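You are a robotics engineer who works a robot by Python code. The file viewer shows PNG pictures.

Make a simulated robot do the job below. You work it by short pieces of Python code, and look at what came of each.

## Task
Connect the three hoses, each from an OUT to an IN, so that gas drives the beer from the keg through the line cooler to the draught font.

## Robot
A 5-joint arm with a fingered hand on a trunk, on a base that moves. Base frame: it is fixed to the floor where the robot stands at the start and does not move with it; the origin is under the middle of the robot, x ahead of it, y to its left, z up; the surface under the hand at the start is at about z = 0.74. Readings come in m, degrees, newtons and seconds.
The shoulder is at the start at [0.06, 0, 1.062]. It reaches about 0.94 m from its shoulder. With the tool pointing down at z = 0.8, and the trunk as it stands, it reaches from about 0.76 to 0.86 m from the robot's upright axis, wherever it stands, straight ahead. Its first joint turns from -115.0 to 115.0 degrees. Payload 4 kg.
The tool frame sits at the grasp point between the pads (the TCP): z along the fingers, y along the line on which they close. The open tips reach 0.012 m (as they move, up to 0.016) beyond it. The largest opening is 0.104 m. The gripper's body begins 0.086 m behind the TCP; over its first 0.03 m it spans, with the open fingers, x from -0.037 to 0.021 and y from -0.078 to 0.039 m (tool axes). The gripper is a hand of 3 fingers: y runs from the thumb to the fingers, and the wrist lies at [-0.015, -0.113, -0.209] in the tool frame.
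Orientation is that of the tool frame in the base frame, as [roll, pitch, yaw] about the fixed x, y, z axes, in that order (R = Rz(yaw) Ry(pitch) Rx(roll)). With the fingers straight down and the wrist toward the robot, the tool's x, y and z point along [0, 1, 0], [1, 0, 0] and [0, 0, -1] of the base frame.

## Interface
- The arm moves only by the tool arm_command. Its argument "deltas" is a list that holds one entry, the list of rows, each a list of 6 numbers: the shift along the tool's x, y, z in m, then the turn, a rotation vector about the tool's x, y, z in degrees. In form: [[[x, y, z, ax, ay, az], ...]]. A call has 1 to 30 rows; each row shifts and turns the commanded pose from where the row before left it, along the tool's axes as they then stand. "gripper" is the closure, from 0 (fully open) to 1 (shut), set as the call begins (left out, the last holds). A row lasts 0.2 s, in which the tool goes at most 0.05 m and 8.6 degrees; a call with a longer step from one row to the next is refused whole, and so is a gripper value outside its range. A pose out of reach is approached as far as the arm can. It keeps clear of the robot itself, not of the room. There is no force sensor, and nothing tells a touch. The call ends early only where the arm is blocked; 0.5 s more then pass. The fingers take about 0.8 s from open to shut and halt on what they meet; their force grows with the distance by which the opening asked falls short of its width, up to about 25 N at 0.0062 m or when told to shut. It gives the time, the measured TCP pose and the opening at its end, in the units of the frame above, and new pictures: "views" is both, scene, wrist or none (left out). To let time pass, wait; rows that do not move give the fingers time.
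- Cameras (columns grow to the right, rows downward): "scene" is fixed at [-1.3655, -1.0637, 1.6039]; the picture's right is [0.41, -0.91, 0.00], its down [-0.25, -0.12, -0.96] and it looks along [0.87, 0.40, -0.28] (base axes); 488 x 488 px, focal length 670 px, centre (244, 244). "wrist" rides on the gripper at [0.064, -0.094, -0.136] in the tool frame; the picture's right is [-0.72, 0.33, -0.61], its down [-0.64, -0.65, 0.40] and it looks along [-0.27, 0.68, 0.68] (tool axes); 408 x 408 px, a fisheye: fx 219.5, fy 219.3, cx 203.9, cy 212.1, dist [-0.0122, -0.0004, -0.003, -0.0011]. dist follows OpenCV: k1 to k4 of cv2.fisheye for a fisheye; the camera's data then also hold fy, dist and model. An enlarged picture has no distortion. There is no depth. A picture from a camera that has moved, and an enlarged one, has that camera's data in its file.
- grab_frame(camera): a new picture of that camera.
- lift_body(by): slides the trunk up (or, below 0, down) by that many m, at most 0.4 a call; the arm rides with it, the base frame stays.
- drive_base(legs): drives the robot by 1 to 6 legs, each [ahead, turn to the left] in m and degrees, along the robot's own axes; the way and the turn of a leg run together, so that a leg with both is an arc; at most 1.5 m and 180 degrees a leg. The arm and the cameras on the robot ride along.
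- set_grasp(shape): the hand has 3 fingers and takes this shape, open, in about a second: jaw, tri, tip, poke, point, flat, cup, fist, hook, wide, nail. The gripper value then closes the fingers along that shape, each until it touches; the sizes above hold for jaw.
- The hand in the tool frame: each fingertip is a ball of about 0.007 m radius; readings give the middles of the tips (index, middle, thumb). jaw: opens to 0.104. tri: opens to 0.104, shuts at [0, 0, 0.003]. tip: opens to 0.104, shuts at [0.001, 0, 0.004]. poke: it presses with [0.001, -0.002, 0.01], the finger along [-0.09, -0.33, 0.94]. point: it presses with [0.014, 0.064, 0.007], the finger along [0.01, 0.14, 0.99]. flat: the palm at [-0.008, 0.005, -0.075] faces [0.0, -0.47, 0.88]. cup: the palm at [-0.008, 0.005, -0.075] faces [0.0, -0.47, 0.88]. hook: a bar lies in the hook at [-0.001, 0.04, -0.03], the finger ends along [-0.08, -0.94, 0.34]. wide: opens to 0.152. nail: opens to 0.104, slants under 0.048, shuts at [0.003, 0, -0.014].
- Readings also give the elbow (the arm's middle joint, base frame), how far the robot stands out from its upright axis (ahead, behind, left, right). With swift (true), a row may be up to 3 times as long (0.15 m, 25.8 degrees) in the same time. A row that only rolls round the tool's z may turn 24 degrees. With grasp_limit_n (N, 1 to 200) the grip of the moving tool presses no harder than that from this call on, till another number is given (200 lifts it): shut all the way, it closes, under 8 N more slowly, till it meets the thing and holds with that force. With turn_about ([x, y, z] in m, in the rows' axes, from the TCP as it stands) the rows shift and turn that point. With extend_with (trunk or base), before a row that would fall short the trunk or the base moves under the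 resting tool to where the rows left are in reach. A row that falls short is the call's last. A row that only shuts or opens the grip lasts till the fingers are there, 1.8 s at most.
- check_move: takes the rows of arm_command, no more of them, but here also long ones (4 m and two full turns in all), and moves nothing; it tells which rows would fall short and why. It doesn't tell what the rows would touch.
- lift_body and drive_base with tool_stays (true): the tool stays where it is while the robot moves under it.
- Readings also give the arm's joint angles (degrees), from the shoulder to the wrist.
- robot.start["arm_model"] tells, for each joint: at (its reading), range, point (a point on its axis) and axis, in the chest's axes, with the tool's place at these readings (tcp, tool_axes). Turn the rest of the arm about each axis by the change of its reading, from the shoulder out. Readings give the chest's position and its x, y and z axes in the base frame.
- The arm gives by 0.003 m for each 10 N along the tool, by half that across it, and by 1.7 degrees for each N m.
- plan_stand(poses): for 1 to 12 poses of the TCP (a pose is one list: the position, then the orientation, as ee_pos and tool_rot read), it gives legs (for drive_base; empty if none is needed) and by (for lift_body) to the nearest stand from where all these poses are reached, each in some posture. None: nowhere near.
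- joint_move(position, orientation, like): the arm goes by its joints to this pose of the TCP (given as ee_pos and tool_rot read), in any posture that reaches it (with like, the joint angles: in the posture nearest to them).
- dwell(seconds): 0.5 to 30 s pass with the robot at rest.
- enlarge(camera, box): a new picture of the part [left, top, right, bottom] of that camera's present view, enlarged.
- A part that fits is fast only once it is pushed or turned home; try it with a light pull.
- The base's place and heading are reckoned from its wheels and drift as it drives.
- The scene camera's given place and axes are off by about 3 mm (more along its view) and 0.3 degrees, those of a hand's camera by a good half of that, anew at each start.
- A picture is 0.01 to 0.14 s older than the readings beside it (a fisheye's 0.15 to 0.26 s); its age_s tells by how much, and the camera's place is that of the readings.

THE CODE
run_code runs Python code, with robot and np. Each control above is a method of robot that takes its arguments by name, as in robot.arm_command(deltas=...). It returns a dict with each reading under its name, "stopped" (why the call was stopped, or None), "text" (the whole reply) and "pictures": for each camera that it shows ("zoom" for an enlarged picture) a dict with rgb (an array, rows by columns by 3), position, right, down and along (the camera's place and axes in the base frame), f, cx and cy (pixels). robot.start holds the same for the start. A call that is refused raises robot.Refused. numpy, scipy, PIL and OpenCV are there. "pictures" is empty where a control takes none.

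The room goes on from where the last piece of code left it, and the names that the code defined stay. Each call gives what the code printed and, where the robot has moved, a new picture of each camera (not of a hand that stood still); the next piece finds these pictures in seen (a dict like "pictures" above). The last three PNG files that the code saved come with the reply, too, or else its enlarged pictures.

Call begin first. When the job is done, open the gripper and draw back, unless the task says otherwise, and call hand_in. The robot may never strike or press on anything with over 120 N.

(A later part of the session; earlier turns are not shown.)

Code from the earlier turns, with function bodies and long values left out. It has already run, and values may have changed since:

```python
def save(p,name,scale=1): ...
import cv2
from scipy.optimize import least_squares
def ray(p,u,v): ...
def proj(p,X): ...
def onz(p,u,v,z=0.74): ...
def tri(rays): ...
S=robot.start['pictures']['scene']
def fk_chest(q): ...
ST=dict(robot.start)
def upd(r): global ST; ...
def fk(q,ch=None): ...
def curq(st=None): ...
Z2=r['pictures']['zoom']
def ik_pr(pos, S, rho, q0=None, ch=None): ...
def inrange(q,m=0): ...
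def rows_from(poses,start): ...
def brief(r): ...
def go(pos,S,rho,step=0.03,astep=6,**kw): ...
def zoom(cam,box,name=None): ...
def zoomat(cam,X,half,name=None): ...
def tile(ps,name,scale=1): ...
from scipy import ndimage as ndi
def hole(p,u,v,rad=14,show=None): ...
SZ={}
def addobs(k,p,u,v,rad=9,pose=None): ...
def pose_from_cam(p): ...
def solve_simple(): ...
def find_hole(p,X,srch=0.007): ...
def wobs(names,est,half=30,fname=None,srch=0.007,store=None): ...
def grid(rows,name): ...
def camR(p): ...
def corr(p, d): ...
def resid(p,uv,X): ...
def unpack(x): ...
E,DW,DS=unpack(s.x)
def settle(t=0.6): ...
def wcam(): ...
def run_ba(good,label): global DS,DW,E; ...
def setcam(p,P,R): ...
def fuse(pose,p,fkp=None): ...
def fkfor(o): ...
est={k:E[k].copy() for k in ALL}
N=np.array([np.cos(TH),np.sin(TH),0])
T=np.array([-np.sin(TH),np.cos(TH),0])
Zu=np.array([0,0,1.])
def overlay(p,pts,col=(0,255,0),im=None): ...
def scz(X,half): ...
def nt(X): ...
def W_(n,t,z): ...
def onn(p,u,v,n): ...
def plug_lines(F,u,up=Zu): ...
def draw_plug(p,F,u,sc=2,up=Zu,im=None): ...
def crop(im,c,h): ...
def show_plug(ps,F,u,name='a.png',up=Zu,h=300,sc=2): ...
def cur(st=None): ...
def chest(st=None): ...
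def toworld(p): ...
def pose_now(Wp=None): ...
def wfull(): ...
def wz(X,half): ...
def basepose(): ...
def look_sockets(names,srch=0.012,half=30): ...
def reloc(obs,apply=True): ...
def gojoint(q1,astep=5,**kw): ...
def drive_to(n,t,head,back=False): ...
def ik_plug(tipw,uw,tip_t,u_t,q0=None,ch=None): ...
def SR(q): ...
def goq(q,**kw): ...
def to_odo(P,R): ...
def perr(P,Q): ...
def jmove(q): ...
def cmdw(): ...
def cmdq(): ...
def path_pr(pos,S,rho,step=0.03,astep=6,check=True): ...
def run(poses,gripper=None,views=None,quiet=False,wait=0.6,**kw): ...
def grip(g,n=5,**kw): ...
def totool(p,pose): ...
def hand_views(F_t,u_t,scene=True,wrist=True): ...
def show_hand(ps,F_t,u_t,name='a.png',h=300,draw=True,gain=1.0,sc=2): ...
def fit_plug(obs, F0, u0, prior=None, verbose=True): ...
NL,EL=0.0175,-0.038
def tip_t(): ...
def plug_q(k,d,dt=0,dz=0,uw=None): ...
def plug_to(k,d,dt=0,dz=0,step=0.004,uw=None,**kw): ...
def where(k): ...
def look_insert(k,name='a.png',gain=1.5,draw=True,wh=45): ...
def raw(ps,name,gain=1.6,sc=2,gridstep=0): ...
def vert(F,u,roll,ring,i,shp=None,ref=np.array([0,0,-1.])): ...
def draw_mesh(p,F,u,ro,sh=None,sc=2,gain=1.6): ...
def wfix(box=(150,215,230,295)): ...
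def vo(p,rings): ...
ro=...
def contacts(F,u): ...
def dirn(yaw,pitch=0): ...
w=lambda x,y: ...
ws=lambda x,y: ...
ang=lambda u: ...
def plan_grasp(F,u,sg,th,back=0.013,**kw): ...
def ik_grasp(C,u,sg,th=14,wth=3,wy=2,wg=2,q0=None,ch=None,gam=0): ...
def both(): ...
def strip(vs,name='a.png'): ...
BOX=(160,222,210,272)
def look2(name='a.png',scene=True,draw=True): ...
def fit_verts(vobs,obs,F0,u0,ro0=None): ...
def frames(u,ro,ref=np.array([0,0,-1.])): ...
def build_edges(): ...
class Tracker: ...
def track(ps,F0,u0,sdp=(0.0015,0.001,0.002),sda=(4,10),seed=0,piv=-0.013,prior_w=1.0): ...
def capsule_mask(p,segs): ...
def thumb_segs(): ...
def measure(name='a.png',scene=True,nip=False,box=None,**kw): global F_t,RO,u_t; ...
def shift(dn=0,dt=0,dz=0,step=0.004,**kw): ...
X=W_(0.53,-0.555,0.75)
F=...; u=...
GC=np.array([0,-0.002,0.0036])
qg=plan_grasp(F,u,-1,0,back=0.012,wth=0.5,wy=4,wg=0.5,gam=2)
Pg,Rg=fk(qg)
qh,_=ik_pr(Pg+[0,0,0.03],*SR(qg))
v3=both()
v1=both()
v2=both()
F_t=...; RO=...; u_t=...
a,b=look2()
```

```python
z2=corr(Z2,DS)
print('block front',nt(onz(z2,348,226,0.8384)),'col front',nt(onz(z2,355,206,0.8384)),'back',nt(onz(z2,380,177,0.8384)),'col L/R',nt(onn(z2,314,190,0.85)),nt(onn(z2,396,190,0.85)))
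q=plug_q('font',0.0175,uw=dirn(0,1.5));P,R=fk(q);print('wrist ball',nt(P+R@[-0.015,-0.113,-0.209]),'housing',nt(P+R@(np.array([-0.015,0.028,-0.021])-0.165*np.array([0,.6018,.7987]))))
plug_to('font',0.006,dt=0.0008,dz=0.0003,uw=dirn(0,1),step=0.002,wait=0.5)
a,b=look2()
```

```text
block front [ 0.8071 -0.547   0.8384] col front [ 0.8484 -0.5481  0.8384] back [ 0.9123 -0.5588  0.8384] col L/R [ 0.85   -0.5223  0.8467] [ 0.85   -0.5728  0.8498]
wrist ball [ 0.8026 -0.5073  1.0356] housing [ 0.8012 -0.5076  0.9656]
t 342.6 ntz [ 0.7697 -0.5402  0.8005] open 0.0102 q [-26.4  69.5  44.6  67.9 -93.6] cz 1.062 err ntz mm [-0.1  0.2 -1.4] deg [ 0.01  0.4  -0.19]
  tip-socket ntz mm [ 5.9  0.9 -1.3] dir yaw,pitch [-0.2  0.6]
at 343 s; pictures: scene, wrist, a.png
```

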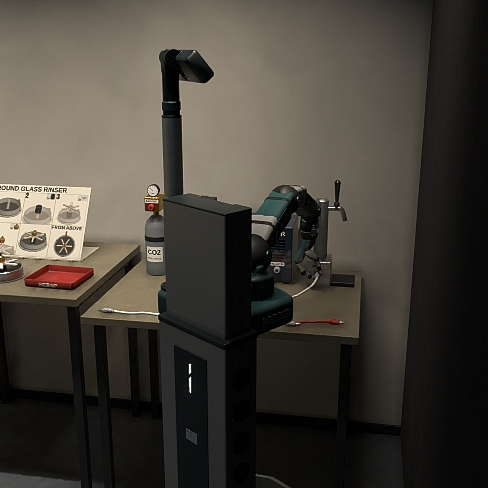

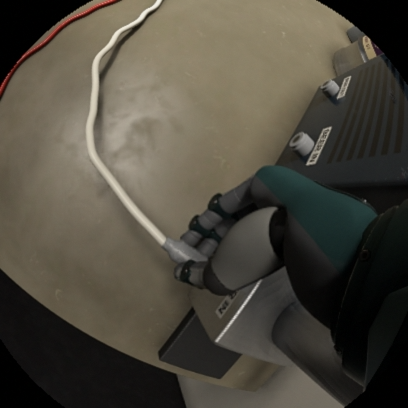

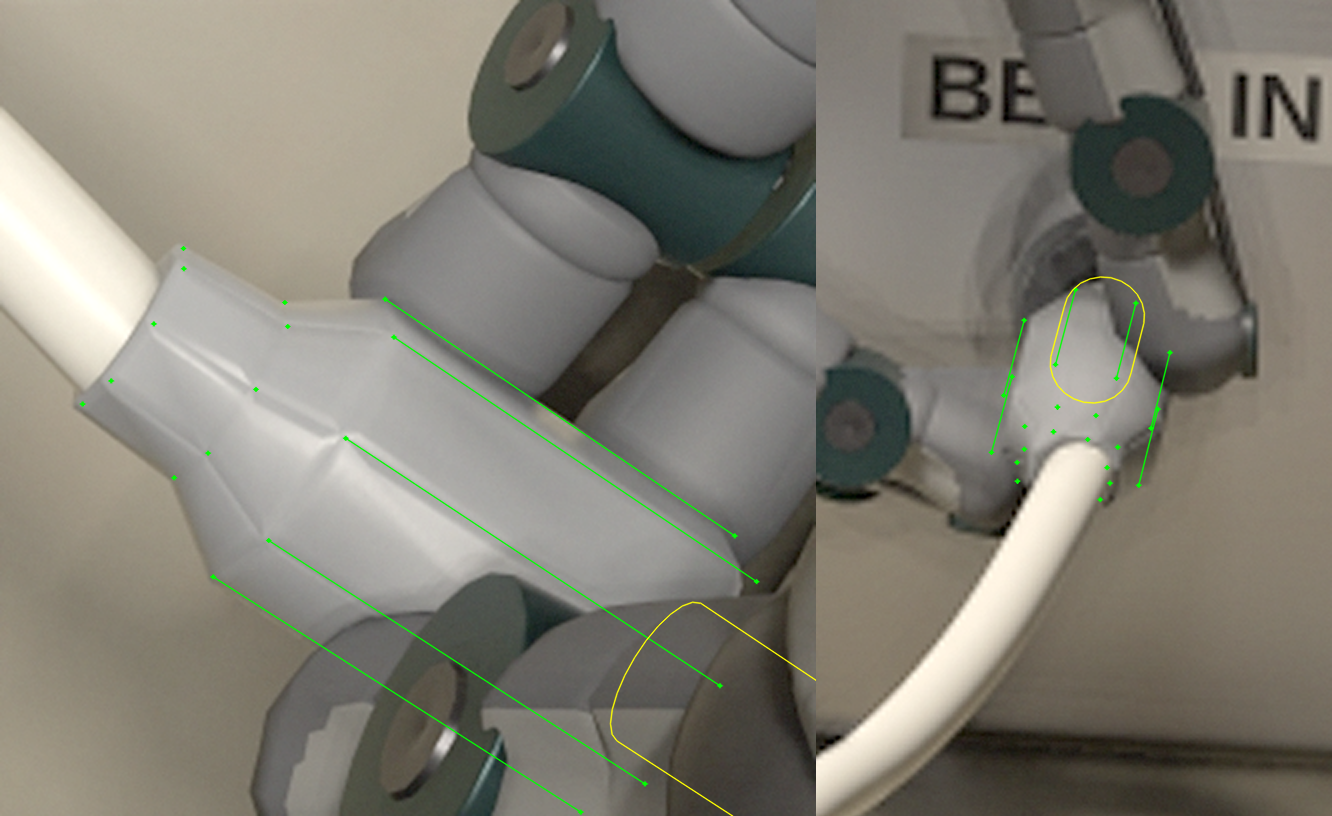

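```python
def look3(b_list):
    tile([draw_mesh(p,F_t,u_t,RO,sc=1) for p in b_list],'a.png')
bs=[]
for d in (0.012,0.0165,0.020):
    plug_to('font',d,dt=0.0006,dz=0.0006,uw=dirn(0,1),step=0.002,wait=0.5);print(ST['fingertips']);bs.append(wfix(BOX))
look3(bs)
```

```text
t 344.4 ntz [ 0.7758 -0.5391  0.8005] open 0.0102 q [-26.5  71.   41.6  69.4 -93.5] cz 1.062 err ntz mm [-0.7  0.7 -1.5] deg [ 0.02  0.41 -0.21]
  tip-socket ntz mm [11.3  1.2 -1.1] dir yaw,pitch [-0.2  0.6]
[[0.0089, 0.0107, 0.0035], [-0.0081, 0.0106, 0.0031], [-0.0008, -0.0159, 0.0036]]
t 345.7 ntz [ 0.7775 -0.5395  0.8016] open 0.0096 q [-26.5  72.4  39.   70.8 -93.5] cz 1.0621 err ntz mm [-2.3  0.2 -1.3] deg [ 0.14  0.56 -0.21]
  tip-socket ntz mm [14.1  0.7 -1. ] dir yaw,pitch [-0.2  0.4]
[[0.0109, 0.0101, 0.0044], [-0.0082, 0.0114, 0.0042], [0.0016, -0.0167, 0.0032]]
t 346.9 ntz [ 0.7791 -0.5408  0.8002] open 0.0093 q [-26.6  73.1  37.6  71.3 -93.6] cz 1.0621 err ntz mm [-3.6  0.2 -1.6] deg [0.05 0.26 0.02]
  tip-socket ntz mm [16.4  0.8 -1.1] dir yaw,pitch [0.  0.7]
[[0.0109, 0.0101, 0.0044], [-0.0082, 0.0114, 0.0042], [0.0016, -0.0167, 0.0032]]
at 347 s; pictures: scene, wrist, a.png
```

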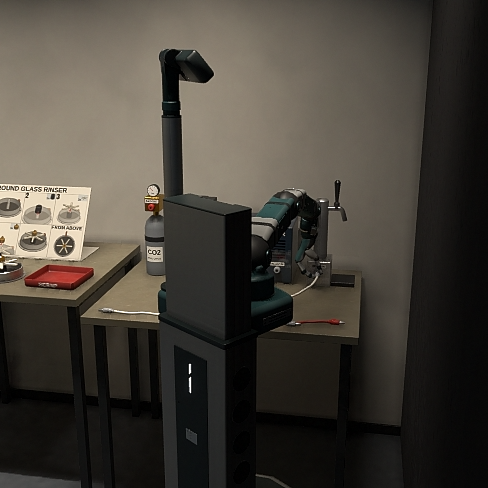

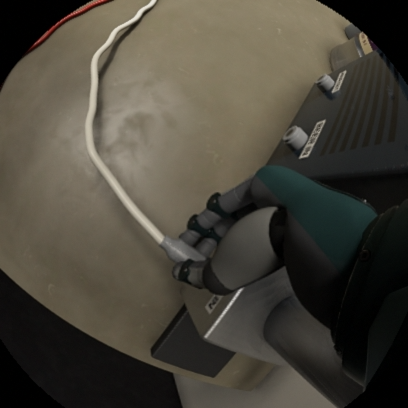

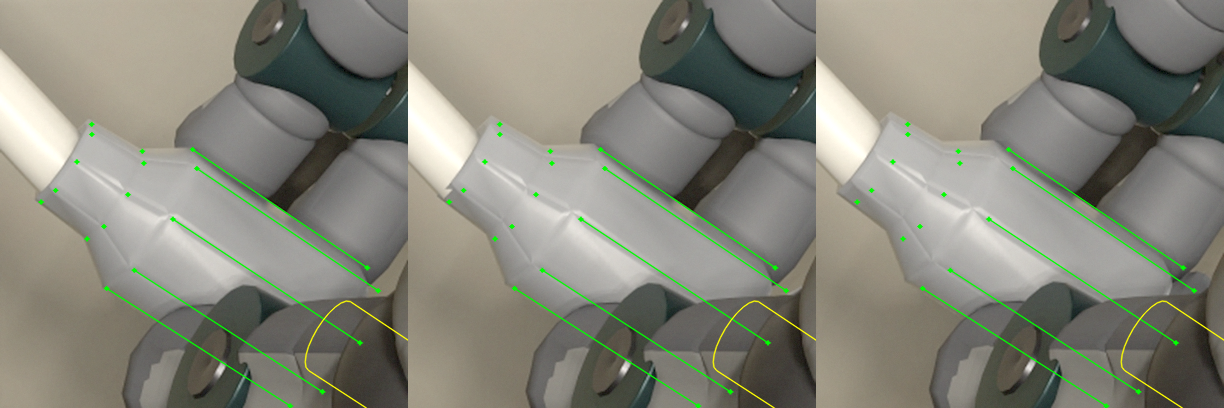

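```python
def slip(ref,b,c=(115,190),h=55):
    g=lambda p:cv2.cvtColor(p['rgb'],cv2.COLOR_RGB2GRAY).astype(np.float32)
    e=lambda x:np.hypot(ndi.gaussian_filter(x,1.5,order=(0,1)),ndi.gaussian_filter(x,1.5,order=(1,0)))
    A,B=e(g(ref)),e(g(b));t=A[c[1]-h:c[1]+h,c[0]-h:c[0]+h]
    m=cv2.matchTemplate(np.pad(B,80),t,cv2.TM_CCOEFF_NORMED);y,x=np.unravel_index(np.argmax(m),m.shape)
    d=np.array([x-80-(c[0]-h),y-80-(c[1]-h)],float);X=F_t-0.03*u_t;j=(proj(ref,X+0.001*u_t)-proj(ref,X))
    return round(float(d@j/(j@j)),1),round(float(m.max()),2)
bref=b
print([slip(bref,p) for p in bs]);bs=[]
for d in (0.023,0.026,0.029):
    plug_to('font',d,dt=0.0006,dz=0.0008,uw=dirn(0,1),step=0.002,wait=0.5,gripper=1.0,grasp_limit_n=25);print(ST['fingertips']);bs.append(wfix(BOX));print('slip',slip(bref,bs[-1]))
look3(bs)
```

```text
[(-0.3, 0.97), (-1.1, 0.93), (-2.1, 0.97)]
t 348.0 ntz [ 0.7807 -0.5396  0.8012] open 0.0109 q [-26.6  74.2  35.5  72.7 -93.9] cz 1.0621 err ntz mm [-5.2  0.5 -1.2] deg [0.17 0.69 0.26]
  tip-socket ntz mm [17.8  1.2 -0.8] dir yaw,pitch [0.3 0.3]
[[0.0017, 0.01, 0.0036], [-0.0088, 0.0101, 0.0025], [0.0012, -0.0161, 0.0028]]
slip (-1.8, 0.9)
t 349.6 ntz [ 0.7853 -0.5408  0.8019] open 0.0093 q [-26.5  75.6  32.5  73.9 -93.9] cz 1.0621 err ntz mm [-3.3 -0.2 -0.5] deg [0.06 0.33 0.31]
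  tip-socket ntz mm [22.7  0.5  0.1] dir yaw,pitch [0.3 0.7]
[[0.0082, 0.0117, 0.0037], [-0.0067, 0.0111, 0.0038], [0.0044, -0.0147, 0.0035]]
slip (-5.5, 0.88)
t 350.9 ntz [ 0.7881 -0.5396  0.8007] open 0.009 q [-26.6  77.6  28.7  76.  -93.8] cz 1.0627 err ntz mm [-4.3 -0.6 -1.1] deg [0.14 0.65 0.16]
  tip-socket ntz mm [24.7  0.1 -0.6] dir yaw,pitch [0.2 0.3]
[[0.0107, 0.0111, 0.004], [-0.0084, 0.0114, 0.004], [0.0066, -0.0154, 0.0029]]
slip (-7.5, 0.83)
at 351 s; pictures: scene, wrist, a.png
```

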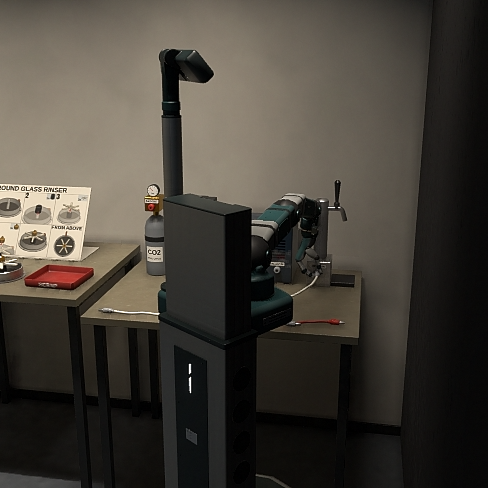

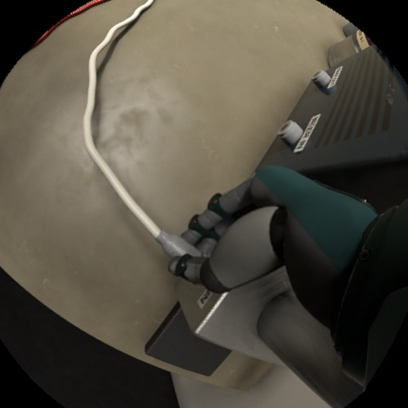

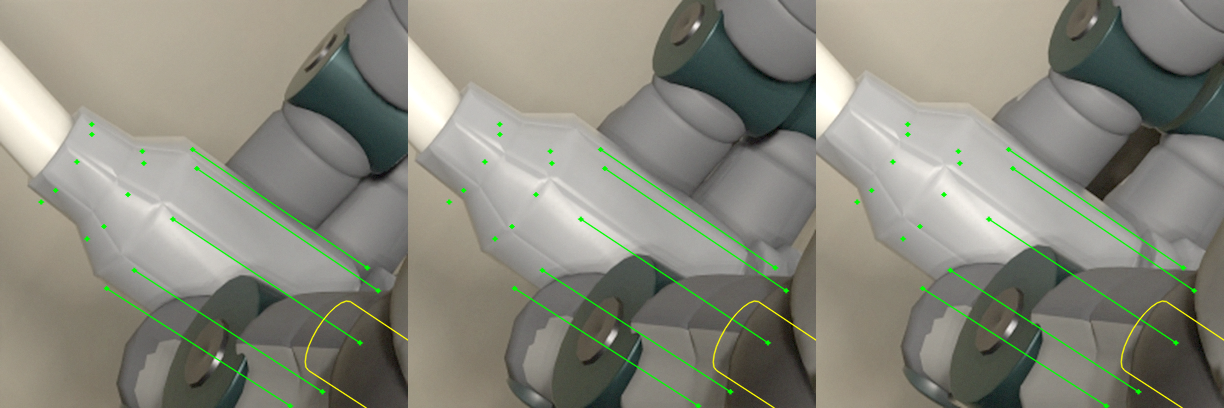

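```python
for d in (0.022,0.018,0.015):
    plug_to('font',d,dt=0.0006,dz=0.0008,uw=dirn(0,1),step=0.002,wait=0.5,gripper=1.0,grasp_limit_n=12);print('slip',slip(bref,wfix(BOX)))
plug_to('font',0.018,dt=0.0006,dz=0.0008,uw=dirn(0,1),step=0.002,wait=0)
grip(0.68,n=4)
P,R=cmdw();q=cmdq()
go(P-R[:,2]*0.025-N*0.006,*SR(q),step=0.006)
P,R=cmdw();go(P-N*0.06+Zu*0.03,*SR(q),step=0.012)
a=scz(est['font']-N*0.02,14);b=wz(est['font']-N*0.02,45);raw([a,b],'a.png',sc=1)
```

```text
t 352.6 ntz [ 0.7845 -0.5406  0.8013] open 0.0109 q [-26.5  74.   35.5  72.  -93.9] cz 1.0622 err ntz mm [ 0.1 -0.5 -1. ] deg [-0.03 -0.07  0.29]
  tip-socket ntz mm [22.1  0.2 -0.1] dir yaw,pitch [0.3 1.1]
slip (-4.5, 0.89)
t 353.9 ntz [ 0.7811 -0.5393  0.8007] open 0.0117 q [-26.5  72.7  38.   70.8 -93.9] cz 1.0622 err ntz mm [ 0.4 -0.4 -0.7] deg [ 0.02 -0.04  0.24]
  tip-socket ntz mm [18.4  0.3  0.1] dir yaw,pitch [0.2 1. ]
slip (-1.6, 0.91)
t 355.2 ntz [ 0.7805 -0.5411  0.8017] open 0.0106 q [-26.5  71.7  39.8  69.7 -94.1] cz 1.0628 err ntz mm [ 2.6 -0.9  0.2] deg [-0.05 -0.29  0.41]
  tip-socket ntz mm [17.6 -0.1  1.2] dir yaw,pitch [0.4 1.3]
slip (-0.5, 0.9)
t 355.8 ntz [ 0.781  -0.5409  0.8015] open 0.0109 q [-26.5  72.5  38.4  70.7 -94.1] cz 1.0616 err ntz mm [ 0.2 -0.5 -0.8] deg [-0.03  0.02  0.38]
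  tip-socket ntz mm [18.2  0.2  0. ] dir yaw,pitch [0.4 1. ]
open 0.0337 [[0.0092, 0.0231, 0.0043], [-0.009, 0.0225, 0.0042], [0.0002, -0.0242, 0.003]] 
t 360.3 ntz [ 0.7767 -0.5251  0.8222] open 0.0337 q [-27.7  68.4  43.1  70.1 -93.7] cz 1.0616 err ntz mm [ 0.3 -0.6 -0.2] deg [ 0.02 -0.    0.05]
t 362.5 ntz [ 0.7165 -0.5261  0.851 ] open 0.0337 q [-27.   52.4  69.1  60.  -94. ] cz 1.0616 err ntz mm [ 0.4 -0.6 -1.3] deg [ 0.   -0.08  0.32]
at 362 s; pictures: scene, wrist, a.png
```

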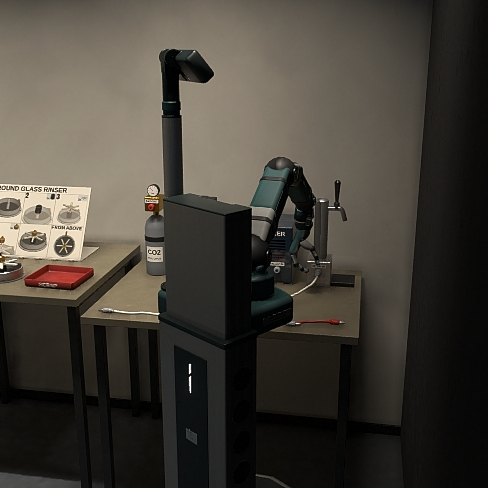

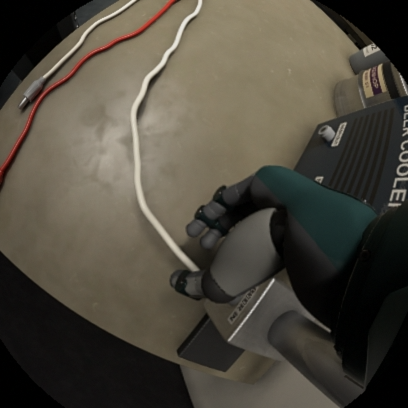

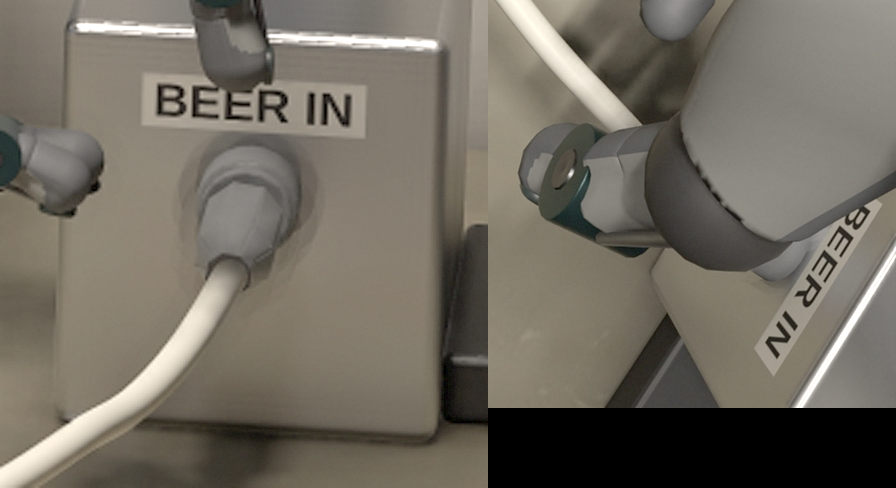

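```python
AX=np.array([0,0.6018,0.7987]);HX=np.array([0,0.7987,-0.6018])
go(W_(0.62,-0.5,0.9),150,-20,wait=0,quiet=True)
go(W_(0.62,-0.42,0.92),135,0)
o,ims=look_sockets(['coolout','coolin'],srch=0.005);reloc(o,apply=False)
L1=wz(W_(0.806,-0.39,0.82),30);L2=wz(W_(0.806,-0.443,0.966),30);L0=wz(est['font']-N*0.01,30)
X=W_(0.52,-0.66,0.9);vd=X+[0,0,0.12]-corr(S,DS)['position'];vd/=np.linalg.norm(vd)
def f(q):
    P,R=fk(q);return np.concatenate([(P-X)/0.001,(R@HX-vd)/0.01])
s=least_squares(f,ik_pr(X,190,-30)[0]);print(s.x,s.cost)
goq(s.x,gripper=0.85)
PO=pose_now();P,R=PO;p=totool(scz(P+R@(-AX*0.11),42),PO)
x=p['rgb'].astype(float);im=cv2.resize(np.clip(255*(x/np.percentile(x,99.5))**(1/2.0),0,255).astype(np.uint8),None,fx=1.6,fy=1.6)
for xx in np.arange(-0.06,0.081,0.02):
    for h in np.arange(0,0.221,0.02):
        u_,v_=proj(p,np.array([xx,0,0])-AX*h+HX*0.02)*1.6;cv2.circle(im,(int(u_),int(v_)),2,(255,0,0) if abs(xx)<1e-6 or abs(h-0.1)<1e-6 else (0,255,0),-1)
save({'rgb':im},'a.png');HANDP=p
raw([L1,L2,L0],'b.png',sc=1)
```

```text
t 369.4 ntz [ 0.6199 -0.4211  0.92  ] open 0.0337 q [-31.6  13.2 132.3 -10.3  -0.2] cz 1.0616 err ntz mm [-0.5 -1.4  0.6] deg [-0.09  0.22  0.02]
reloc dx,dy mm [-0.1779 -0.8913] deg -0.018285165213666264 res [('coolout', 0.0), ('coolin', 0.0)]
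base [  0.085  -0.371 -35.153]
[ -2.5915  43.4334  81.295   73.8167 -32.6159] 9.015998264830844e-06
t 374.6 ntz [ 0.5198 -0.6605  0.8992] open 0.0139 q [ -2.5  43.6  81.2  73.7 -32.8] cz 1.0616 err ntz mm [-0.5 -0.8 -1.5] deg [ 0.07 -0.08  0.1 ]
at 375 s; pictures: scene, wrist, a.png, b.png
```

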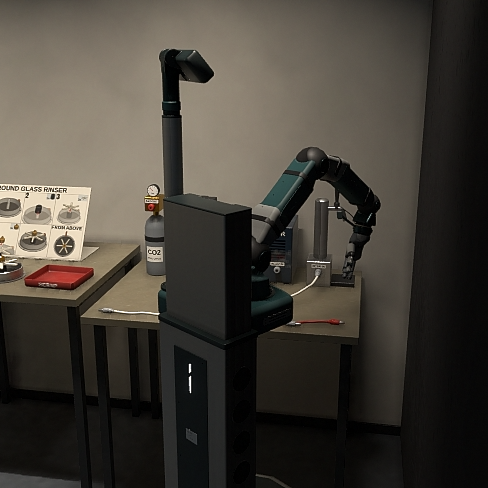

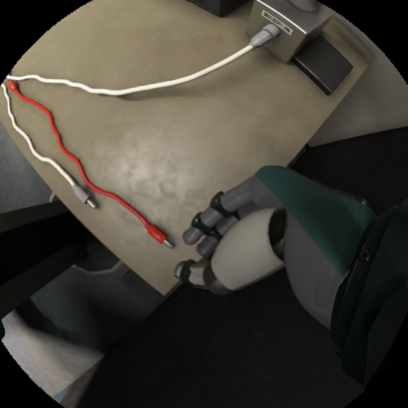

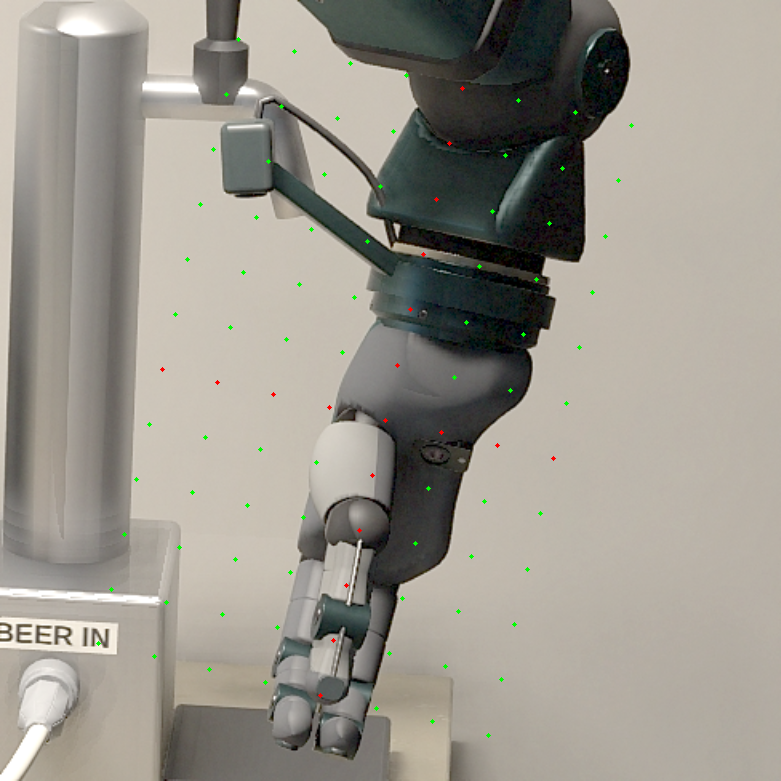

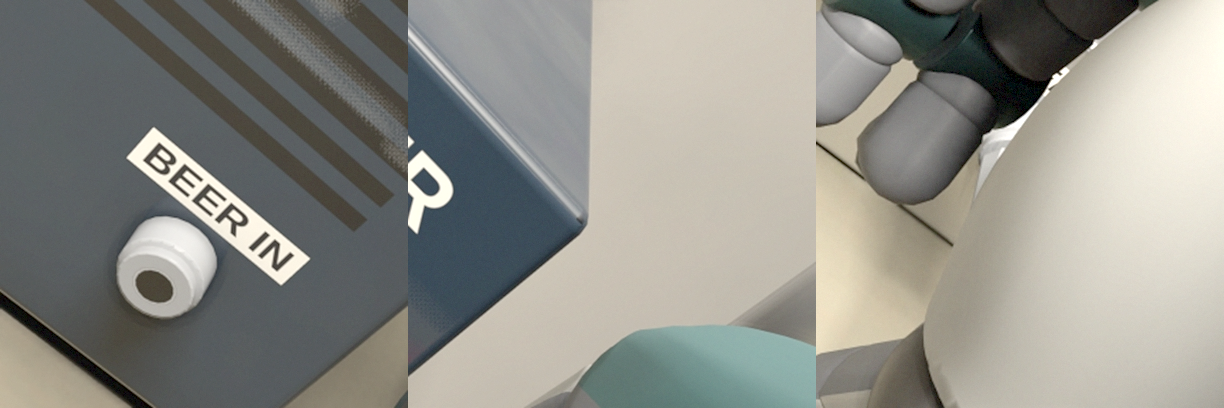

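```python
def bp(u_,v_):
    o,d=ray(HANDP,u_/1.6,v_/1.6);X=o+d*(0.02-o@HX)/(d@HX);return np.array([X[0],-X@AX])
neg=np.array([bp(*p) for p in [(360,745),(447,558),(480,430),(520,400),(532,365),(538,345),(555,300),(582,260),(584,145)]])
pos=np.array([bp(*p) for p in [(272,735),(310,480),(372,305),(392,275),(333,232),(275,190),(262,197),(226,193),(221,128),(368,212)]])
print(neg.T,pos.T,sep='\n')
sc_=corr(SZ['coolin'],DS)
for s_,w_ in (((666-488,145),(154,127)),((833-488,155),(310,259)),((832-488,195),(284,285)),((665-488,185),(127,157))):
    X,e=tri([ray(sc_,*s_),ray(L1,*w_)]);print(nt(X),e*1000)
nf=nt(X)[0];print('top',nt(onn(L2,582-408,215,nf+0.002)),nt(onn(L2,500-408,138,nf+0.001)))
def clear(sg,th,depth=0.0175,back=0.0135,nface=0.0155,top=0.1665):
    lam=np.arcsin(0.8*np.sin(np.radians(th)));pts=pos if sg>0 else neg
    pts=np.vstack([np.linspace(pts[i],pts[i+1],10) for i in range(len(pts)-1 if sg<0 else 7)])
    x=sg*pts[:,0];h=pts[:,1]+0.0014
    n=x*np.cos(lam)-h*np.sin(lam)-back-(0.0175-depth)-nface;z=h*np.cos(lam)+x*np.sin(lam)-top
    return round(float(np.min(np.where((n<0)&(z>0),np.hypot(n,z),np.maximum(-n,z))))*1000,1)
for sg in (1,-1):
    for dep in (0.010,0.0175,0.023): print(sg,dep,[(th,clear(sg,th,dep)) for th in (-4,0,4,8,12,16,20,30)])
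```

```text
[[-0.0172 -0.0318 -0.0329 -0.044  -0.0453 -0.0457 -0.0479 -0.0538 -0.0454]
 [-0.0139  0.0574  0.1039  0.1173  0.1302  0.1376  0.1543  0.17    0.2095]]
[[ 0.0136  0.0209  0.0136  0.0092  0.0327  0.0558  0.0597  0.0723  0.0792  0.0224]
 [-0.0176  0.0734  0.1385  0.1504  0.1606  0.1707  0.1672  0.1659  0.1879  0.1702]]
[ 0.8079 -0.3646  0.8274] [0.3872 0.3872]
[ 0.808  -0.4167  0.8273] [0.3111 0.3111]
[ 0.8082 -0.4169  0.8146] [0.0848 0.0848]
[ 0.8079 -0.3645  0.8144] [0.3435 0.3435]
top [ 0.8099 -0.441   0.9639] [ 0.8089 -0.4132  0.9624]
1 0.01 [(-4, -5.6), (0, -1.3), (4, 3.4), (8, 7.7), (12, 10.1), (16, 12.9), (20, 19.0), (30, 17.6)]
1 0.0175 [(-4, -7.5), (0, -3.7), (4, 0.4), (8, 5.7), (12, 9.7), (16, 12.0), (20, 11.5), (30, 10.1)]
1 0.023 [(-4, -9.5), (0, -5.6), (4, -1.6), (8, 2.9), (12, 7.4), (16, 6.7), (20, 6.0), (30, 4.6)]
-1 0.01 [(-4, -19.0), (0, -11.1), (4, -3.7), (8, 4.5), (12, 12.9), (16, 17.0), (20, 16.6), (30, 15.8)]
-1 0.0175 [(-4, -25.1), (0, -17.9), (4, -10.0), (8, -2.2), (12, 5.4), (16, 9.5), (20, 9.1), (30, 8.3)]
-1 0.023 [(-4, -29.9), (0, -22.7), (4, -15.1), (8, -7.0), (12, -0.1), (16, 4.0), (20, 3.6), (30, 2.8)]
at 375 s; pictures: none, as the robot has not moved
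```

```python
go(W_(0.52,-0.5,0.98),150,0,wait=0,quiet=True,gripper=0.6)
go(W_(0.55,-0.15,0.95),140,0)
Wp=wfull();save(Wp,'w.png',2)
```

```text
t 382.1 ntz [ 0.5498 -0.1506  0.9471] open 0.0395 q [-64.8  10.5 127.5   1.9   0.1] cz 1.0616 err ntz mm [ 0.  -0.6 -2.9] deg [ 0.06  0.02 -0.2 ]
at 382 s; pictures: scene, wrist, w.png
```

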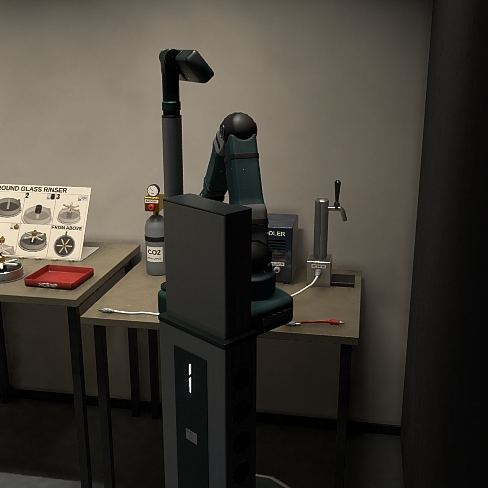

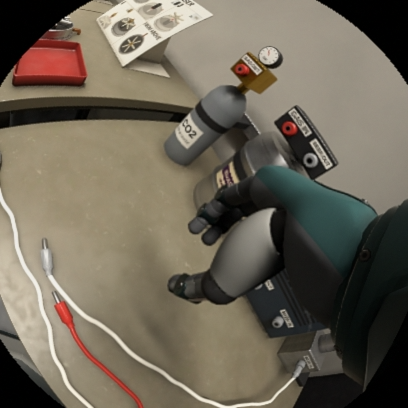

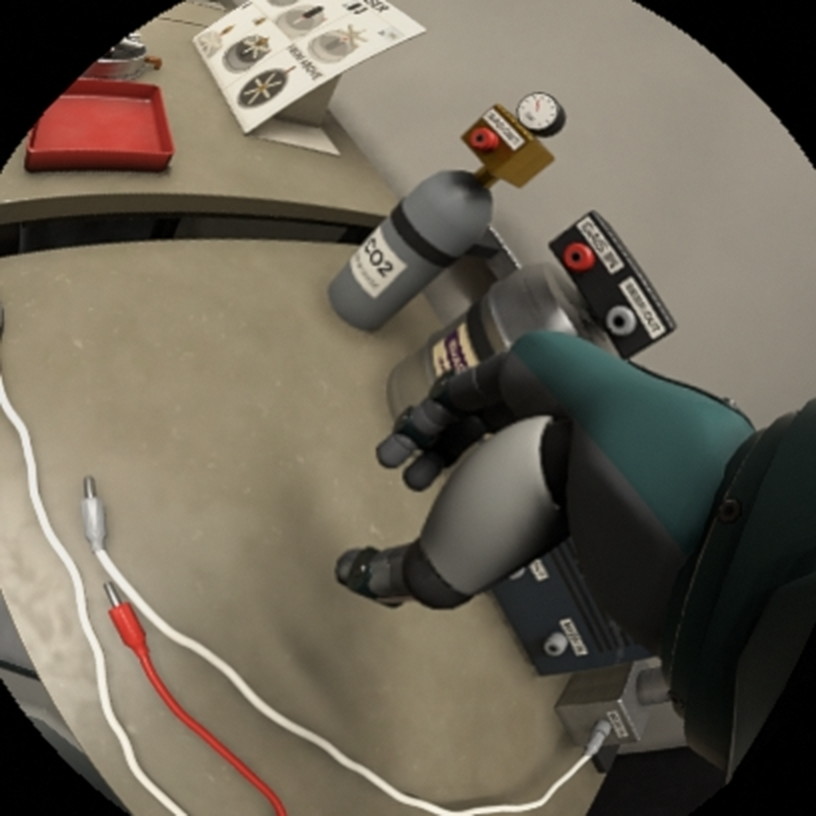

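```python
def plug_from(p,tip,neck,sc=1):
    t_,n_=onz(p,tip[0]/sc,tip[1]/sc,0.7494),onz(p,neck[0]/sc,neck[1]/sc,0.7494);u=(t_-n_)/np.linalg.norm(t_-n_)
    F=(t_+n_)/2+u*(-(NL+EL)/2);print('F',nt(F),'dir',ang(u),'len',round(np.linalg.norm(t_-n_)*1000,1));return F,u
F1,u1=plug_from(Wp,(88,479),(98,548),2);Fr,ur=plug_from(Wp,(110,586),(143,655),2)
print('w1',[nt(onz(Wp,x/2,y/2,0.746))[:2] for x,y in ((130,590),(175,637),(230,672),(275,720),(330,748),(400,795),(460,814))])
print('w2',[nt(onz(Wp,x/2,y/2,0.746))[:2] for x,y in ((3,390),(28,455),(40,520),(78,580),(98,655),(115,730),(180,812))])
```

```text
F [ 0.4673 -0.0517  0.7494] dir 77.2 len 52.0
F [ 0.4557 -0.1312  0.7494] dir 88.6 len 52.9
w1 [array([ 0.4695, -0.1228]), array([ 0.4842, -0.1667]), array([ 0.5081, -0.2089]), array([ 0.5171, -0.2601]), array([ 0.5415, -0.3087]), array([ 0.5656, -0.3946]), array([ 0.6022, -0.4712])]
w2 [array([0.4169, 0.0565]), array([ 0.4281, -0.0031]), array([ 0.423 , -0.0531]), array([ 0.435 , -0.1024]), array([ 0.4239, -0.1549]), array([ 0.4049, -0.2062]), array([ 0.4063, -0.282 ])]
at 382 s; pictures: none, as the robot has not moved
```

```python
def tuck(q0):
    P=cmdw()[0]
    q=np.array([q0,-8,122,28,0.]);qc=cmdq()
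    if P[2]<1.0: go(P*[1,1,0]+[0,0,1.05],*SR(qc),wait=0,quiet=True)
    qc=cmdq();d=np.abs(q-qc);n=int(np.ceil(max(d[0]+abs((q-qc)[1:4].sum())+d[4],d[1]*1.5+d[2])/6))+1
    return run([fk(qc+(q-qc)*i/n) for i in range(1,n+1)])
def resync():
    jmove(curq())
def localise(views):
    obs=[];G=[]
    for pos,S_,rho,names in views:
        go(W_(*pos),S_,rho,quiet=True);o,i=look_sockets(names,srch=0.018);obs+=o;G.append(i)
        if len(o)>=2: pass
    grid(G,'a.png');return obs
tuck(-62)
r=drive_to(0.078,-0.075,-35,back=True)
resync()
obs=localise([((0.55,-0.05,1.05),130,0,['gasout','gasin','kegout','coolout']),((0.6,-0.28,0.92),135,10,['coolout','coolin'])])
reloc(obs,apply=False)
```

```text
t 385.3 ntz [ 0.5273 -0.1905  1.0849] open 0.0395 q [-61.8  -7.6 121.9  28.   -0.1] cz 1.0616 err ntz mm [ 1.4 -0.3 -1.4] deg [-0.18  0.2  -0.18]
[[0, -53.567208265621616], [-0.29631836714941323, 0], [0, 53.72058852771352]]
t 392.1 pos [0.4766, 0.2126, 1.0838] rot [179.3, 0.0, 129.9] open 0.0395 q [-61.7  -7.7 121.9  28.   -0.2] chest [0.0869, -0.0624, 1.0615] base [0.0845, -0.0627, -21.9] 
base [  0.08   -0.078 -34.367]
t 392.6 pos [0.4768, 0.2118, 1.084] rot [179.3, 0.0, 129.9] open 0.0395 q [-61.8  -7.8 122.1  27.8  -0.1] chest [0.0868, -0.0623, 1.0615] base [0.0845, -0.0627, -22.0] 
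  err [-0.2286  0.1105 -0.6871] [0.0307 0.0476 0.0094]
reloc dx,dy mm [-7.8075 -3.0832] deg 0.14150526551713377 res [('gasout', 0.2), ('gasin', 0.3), ('coolout', 0.1), ('coolin', 0.1)]
base [  0.079  -0.078 -34.385]
at 399 s; pictures: scene, wrist, a.png
```

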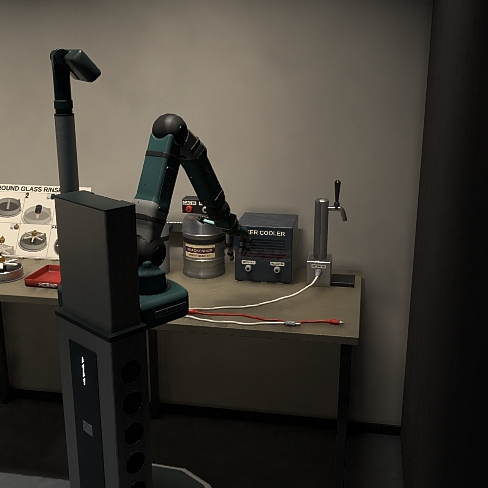

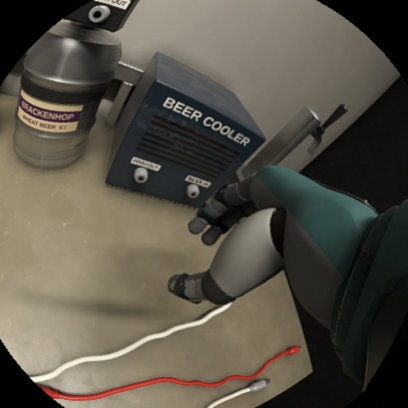

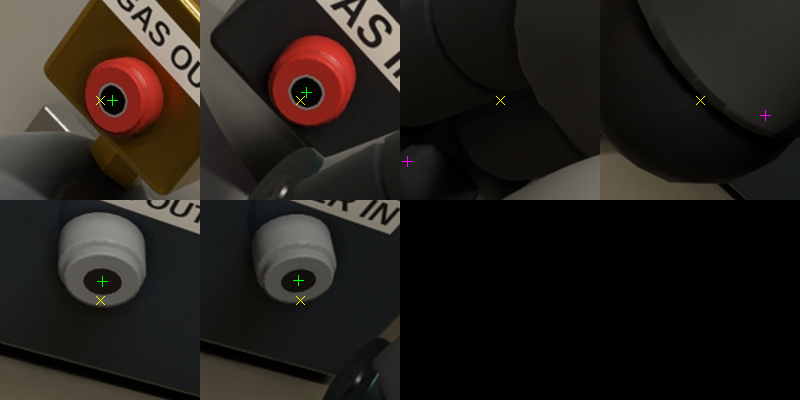

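```python
reloc(obs)
def lift(by):
    r=upd(robot.lift_body(by=float(by)));settle();print('lift',r['chest position'],r['stopped']);resync()
lift(0.05)
qg=plan_grasp(F1,u1,1,5,back=0.0135,wth=0.5,wy=4,wg=0.5,gam=2);Pg,Rg=fk(qg)
go(Pg+[0,0,0.05]+N*0.012,*SR(qg))
b=wz(F1-0.011*u1,45)
def track_table(b,F,u,sdp=(0.004,0.004,0.0003),sda=(5,0.5)):
    P,R=b['pose'];segs=[(P+R@A,P+R@B,r) for A,B,r in thumb_segs()]
    F,u,ro=track([Tracker(b,capsule_mask(b,segs),True)],F,u*[1,1,0]/np.linalg.norm(u[:2]),sdp=sdp,sda=sda);print(nt(F),ang(u));return F,u,ro
F,u,ro=track_table(b,F1,u1);tile([draw_mesh(b,F,u,ro,sc=2)],'a.png')
```

```text
reloc dx,dy mm [-7.8075 -3.0832] deg 0.14150526551713377 res [('gasout', 0.2), ('gasin', 0.3), ('coolout', 0.1), ('coolin', 0.1)]
base [  0.071  -0.079 -34.244]
lift [0.0883, -0.0625, 1.1114] None
t 401.0 pos [0.6382, -0.1494, 0.9688] rot [172.2, -6.9, 73.2] open 0.0395 q [-12.1  15.1 130.7 -10.9   9.9] chest [0.0884, -0.0626, 1.1114] base [0.0845, -0.0627, -22.0] 
  err [ 0.1292 -0.7037 -0.6107] [-0.1212 -0.048  -0.025 ]
[-38.9487  48.7649 146.3145 -54.2619   7.7323] {'yawmis': 11.4, 'gamma': 1.9, 'theta': 5.3, 'ok': 0.0, 'e': 0.0} TCP [ 0.4661 -0.0652  0.7517] ball z [0.7489, 0.7473, 0.7482]
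Traceback (most recent call last):
  File "code71", line 6, in <module>
    go(Pg+[0,0,0.05]+N*0.012,*SR(qg))
    ~~^^^^^^^^^^^^^^^^^^^^^^^^^^^^^^^
  File "code4", line 38, in go
    def go(pos,S,rho,step=0.03,astep=6,**kw): return run(path_pr(pos,S,rho,step,astep),**kw)
                                                         ~~~~~~~^^^^^^^^^^^^^^^^^^^^^^
  File "code22", line 15, in path_pr
    if check and (e>1e-3 or not inrange(q)): raise ValueError(f'unreachable at {s:.2f} q={q} e={e}')
                                             ^^^^^^^^^^^^^^^^^^^^^^^^^^^^^^^^^^^^^^^^^^^^^^^^^^^^^^^
ValueError: unreachable at 0.70 q=[-28.8587  26.2555 147.3309 -34.5433   8.3829] e=6.544082242025718e-11
at 402 s; pictures: scene, wrist
```

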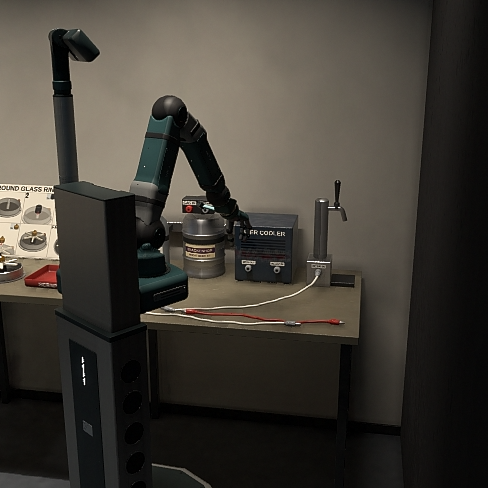

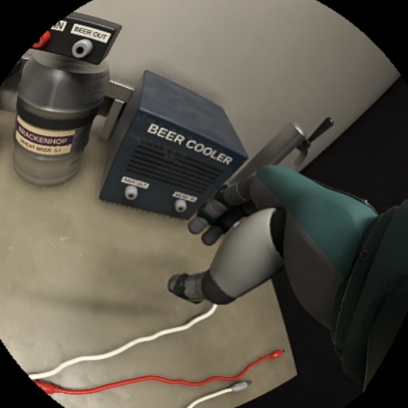

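```python
c,Rc=chest()
ut=np.array([np.cos(np.radians(5)),0,np.sin(np.radians(5))]);tt=np.array([0.031,-0.002,0.006])
for z in (1.11,1.16,1.19,1.22,1.26):
    ch=(np.array([c[0],c[1],z]),Rc)
    print(z,'hover',ik_pr(Pg+[0,0,0.05]+N*0.012,*SR(qg),ch=ch)[0][1:4],'grasp',ik_pr(Pg,*SR(qg),ch=ch)[0][1:4],[ (np.round(q[1:4]),round(e,2)) for q,e in (ik_plug(est[k]+N*0.028,N,tt,ut,ch=ch) for k in ('coolout','gasout','kegout'))])
```

```text
1.11 hover [ 36.2896 148.9873 -44.4593] grasp [ 48.4418 146.4575 -54.0817] [(array([73., 46., 57.]), np.float64(0.0)), (array([54., 46., 76.]), np.float64(0.0)), (array([49., 55., 72.]), np.float64(0.0))]
1.16 hover [ 48.0687 144.6899 -51.941 ] grasp [ 59.4095 140.8094 -59.4012] [(array([79., 42., 55.]), np.float64(0.0)), (array([56., 51., 69.]), np.float64(0.0)), (array([51., 59., 66.]), np.float64(0.0))]
1.19 hover [ 54.6524 141.5158 -55.3506] grasp [ 65.4604 136.938  -61.5808] [(array([84., 37., 54.]), np.float64(0.0)), (array([58., 53., 66.]), np.float64(0.0)), (array([53., 61., 62.]), np.float64(0.0))]
1.22 hover [ 60.8703 137.9561 -58.0088] grasp [ 71.1707 132.747  -63.1001] [(array([90., 31., 55.]), np.float64(0.0)), (array([60., 54., 63.]), np.float64(0.0)), (array([55., 62., 59.]), np.float64(0.0))]
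1.26 hover [ 68.6433 132.6746 -60.5003] grasp [ 78.3498 126.6959 -64.2281] [(array([103.,  12.,  60.]), np.float64(1.03)), (array([63., 54., 59.]), np.float64(0.0)), (array([59., 62., 55.]), np.float64(0.0))]
at 402 s; pictures: none, as the robot has not moved
```

```python
def track_table(b,F,u,sdp=(0.004,0.004,0.0003),sda=(5,0.5)):
    P,R=b['pose'];segs=[(P+R@A,P+R@B,r) for A,B,r in thumb_segs()]
    F,u,ro=track([Tracker(b,capsule_mask(b,segs),True)],F,u*[1,1,0]/np.linalg.norm(u[:2]),sdp=sdp,sda=sda);print(nt(F),ang(u));return F,u,ro
lift(0.08)
go(W_(0.54,-0.12,0.9),*SR(qg),wait=0,quiet=True)
go(Pg+[0,0,0.05]+N*0.012,*SR(qg))
b=wz(F1-0.011*u1,45)
F,u,ro=track_table(b,F1,u1);tile([draw_mesh(b,F,u,ro,sc=2)],'a.png')
```

```text
lift [0.0878, -0.0628, 1.1914] None
t 404.3 pos [0.6397, -0.1502, 1.0465] rot [172.2, -6.9, 73.2] open 0.0395 q [-12.1  15.4 130.5 -11.1   9.8] chest [0.0879, -0.0629, 1.1914] base [0.0845, -0.0627, -22.0] 
  err [ 0.358  -0.6048 -0.8555] [-0.1293 -0.0645 -0.0494]
t 409.3 ntz [ 0.4802 -0.0655  0.8019] open 0.0395 q [-38.7  54.9 141.  -55.3   7.6] cz 1.1914 err ntz mm [ 2.7 -0.2 -0.1] deg [-0.06 -0.28 -0.01]
track score 73.5 F [0.4666 0.0586 0.7494] u [ 0.0157  0.9999 -0.0032] roll 1.0 tip [0.4668 0.0761 0.7493]
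[ 0.4673 -0.0527  0.7494] 75.5
at 409 s; pictures: scene, wrist, a.png
```

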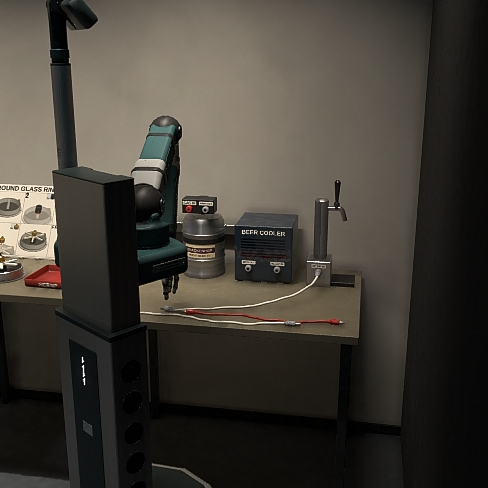

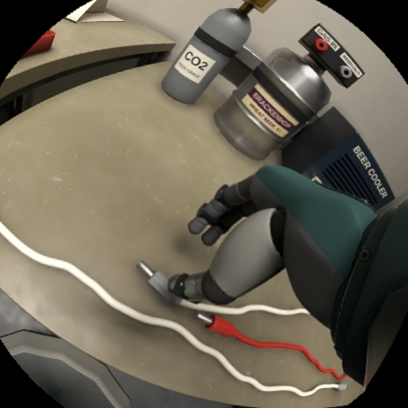

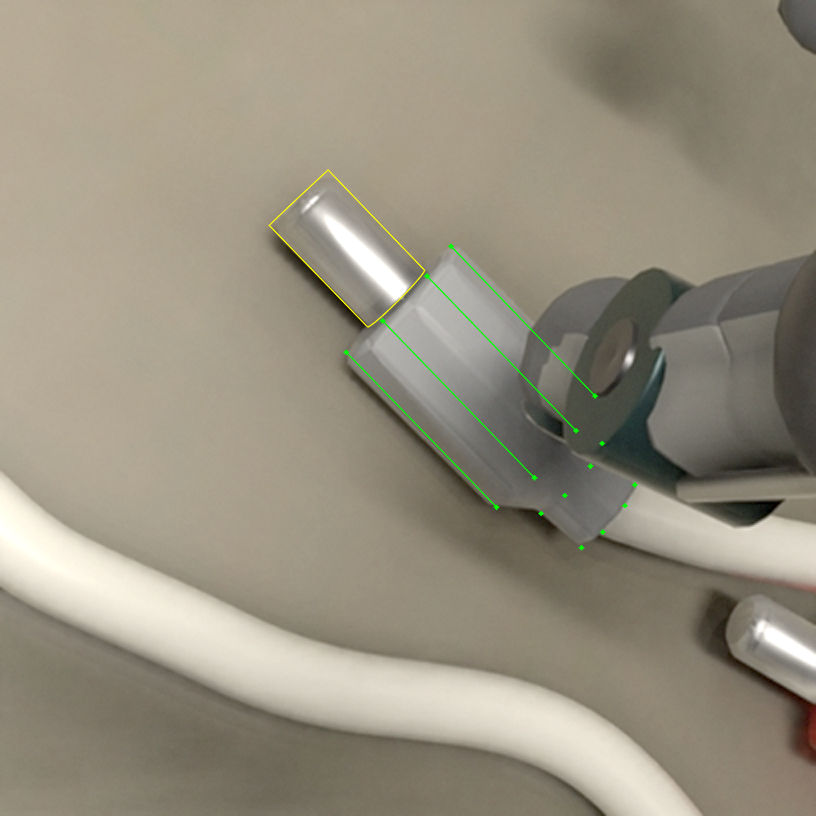

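```python
def pick(F,u,sg,th,back=0.0135,op=0.62,gam=2,force=18):
    global qg,Pg,Rg,F_t,u_t
    qg=plan_grasp(F,u,sg,th,back=back,wth=0.5,wy=4,wg=0.5,gam=gam);Pg,Rg=fk(qg)
    qh,_=ik_pr(Pg+[0,0,0.028],*SR(qg));goq(qh,gripper=op,quiet=True,wait=0);jmove(qh)
    go(Pg+[0,0,0.005],*SR(qg),step=0.008)
    e=perr(*cmdw())[0]/1000
    go(Pg-e*[0.7,0.7,0],*SR(qg),step=0.003)
    v0=wfix(BIG)
    grip(1.0,n=6,grasp_limit_n=8)
    grip(1.0,n=3,grasp_limit_n=force)
    t=np.radians(th);u_t=np.array([sg*np.cos(t),0,np.sin(t)]);F_t=GC+u_t*back
    v1=wfix(BIG)
    go(Pg+[0,0,0.02],*SR(qg),step=0.005);print(ST['fingertips'])
    v2=wfix(BIG);raw([v0,v1,v2],'a.png',sc=1);return v2
BIG=(140,210,230,300)
v=pick(F,u,1,5)
```

```text
[-38.8141  65.7176 136.7544 -61.6393   7.7209] {'yawmis': 12.9, 'gamma': 1.9, 'theta': 5.3, 'ok': 1.0, 'e': 0.0} TCP [ 0.4658 -0.0662  0.7517] ball z [0.7489, 0.7473, 0.7482]
t 410.4 pos [0.4698, 0.0339, 0.7788] rot [177.7, -4.9, 100.9] open 0.039 q [-38.7  60.3 140.4 -60.1   7.6] chest [0.0879, -0.0628, 1.1914] base [0.0845, -0.0627, -22.0] 
  err [ 0.1122 -0.1446 -0.844 ] [ 0.0011 -0.2808 -0.0302]
t 412.6 ntz [ 0.4661 -0.0667  0.7588] open 0.039 q [-38.6  64.6 137.5 -61.4   7.5] cz 1.1914 err ntz mm [ 0.4 -0.5  1.5] deg [-0.11 -0.26 -0.06]
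t 413.8 ntz [ 0.4665 -0.0664  0.7526] open 0.0387 q [-38.6  65.5 136.8 -61.7   7.5] cz 1.1914 err ntz mm [ 1.  -1.2  1.5] deg [-0.15 -0.18 -0.12]
open 0.0098 [[0.0093, 0.0096, 0.006], [-0.0088, 0.0116, 0.0038], [0.0007, -0.0166, 0.0036]] 
open 0.0079 [[0.0093, 0.0096, 0.006], [-0.0091, 0.0102, 0.0041], [0.0007, -0.0166, 0.0036]] 
t 419.8 ntz [ 0.4638 -0.0658  0.7697] open 0.0079 q [-38.7  62.  139.4 -60.7   7.6] cz 1.1914 err ntz mm [-1.4 -0.2 -1.1] deg [-0.09 -0.1   0.01]
[[0.0092, 0.0099, 0.0042], [-0.0091, 0.0102, 0.0041], [0.0007, -0.0166, 0.0036]]
at 420 s; pictures: scene, wrist, a.png
```

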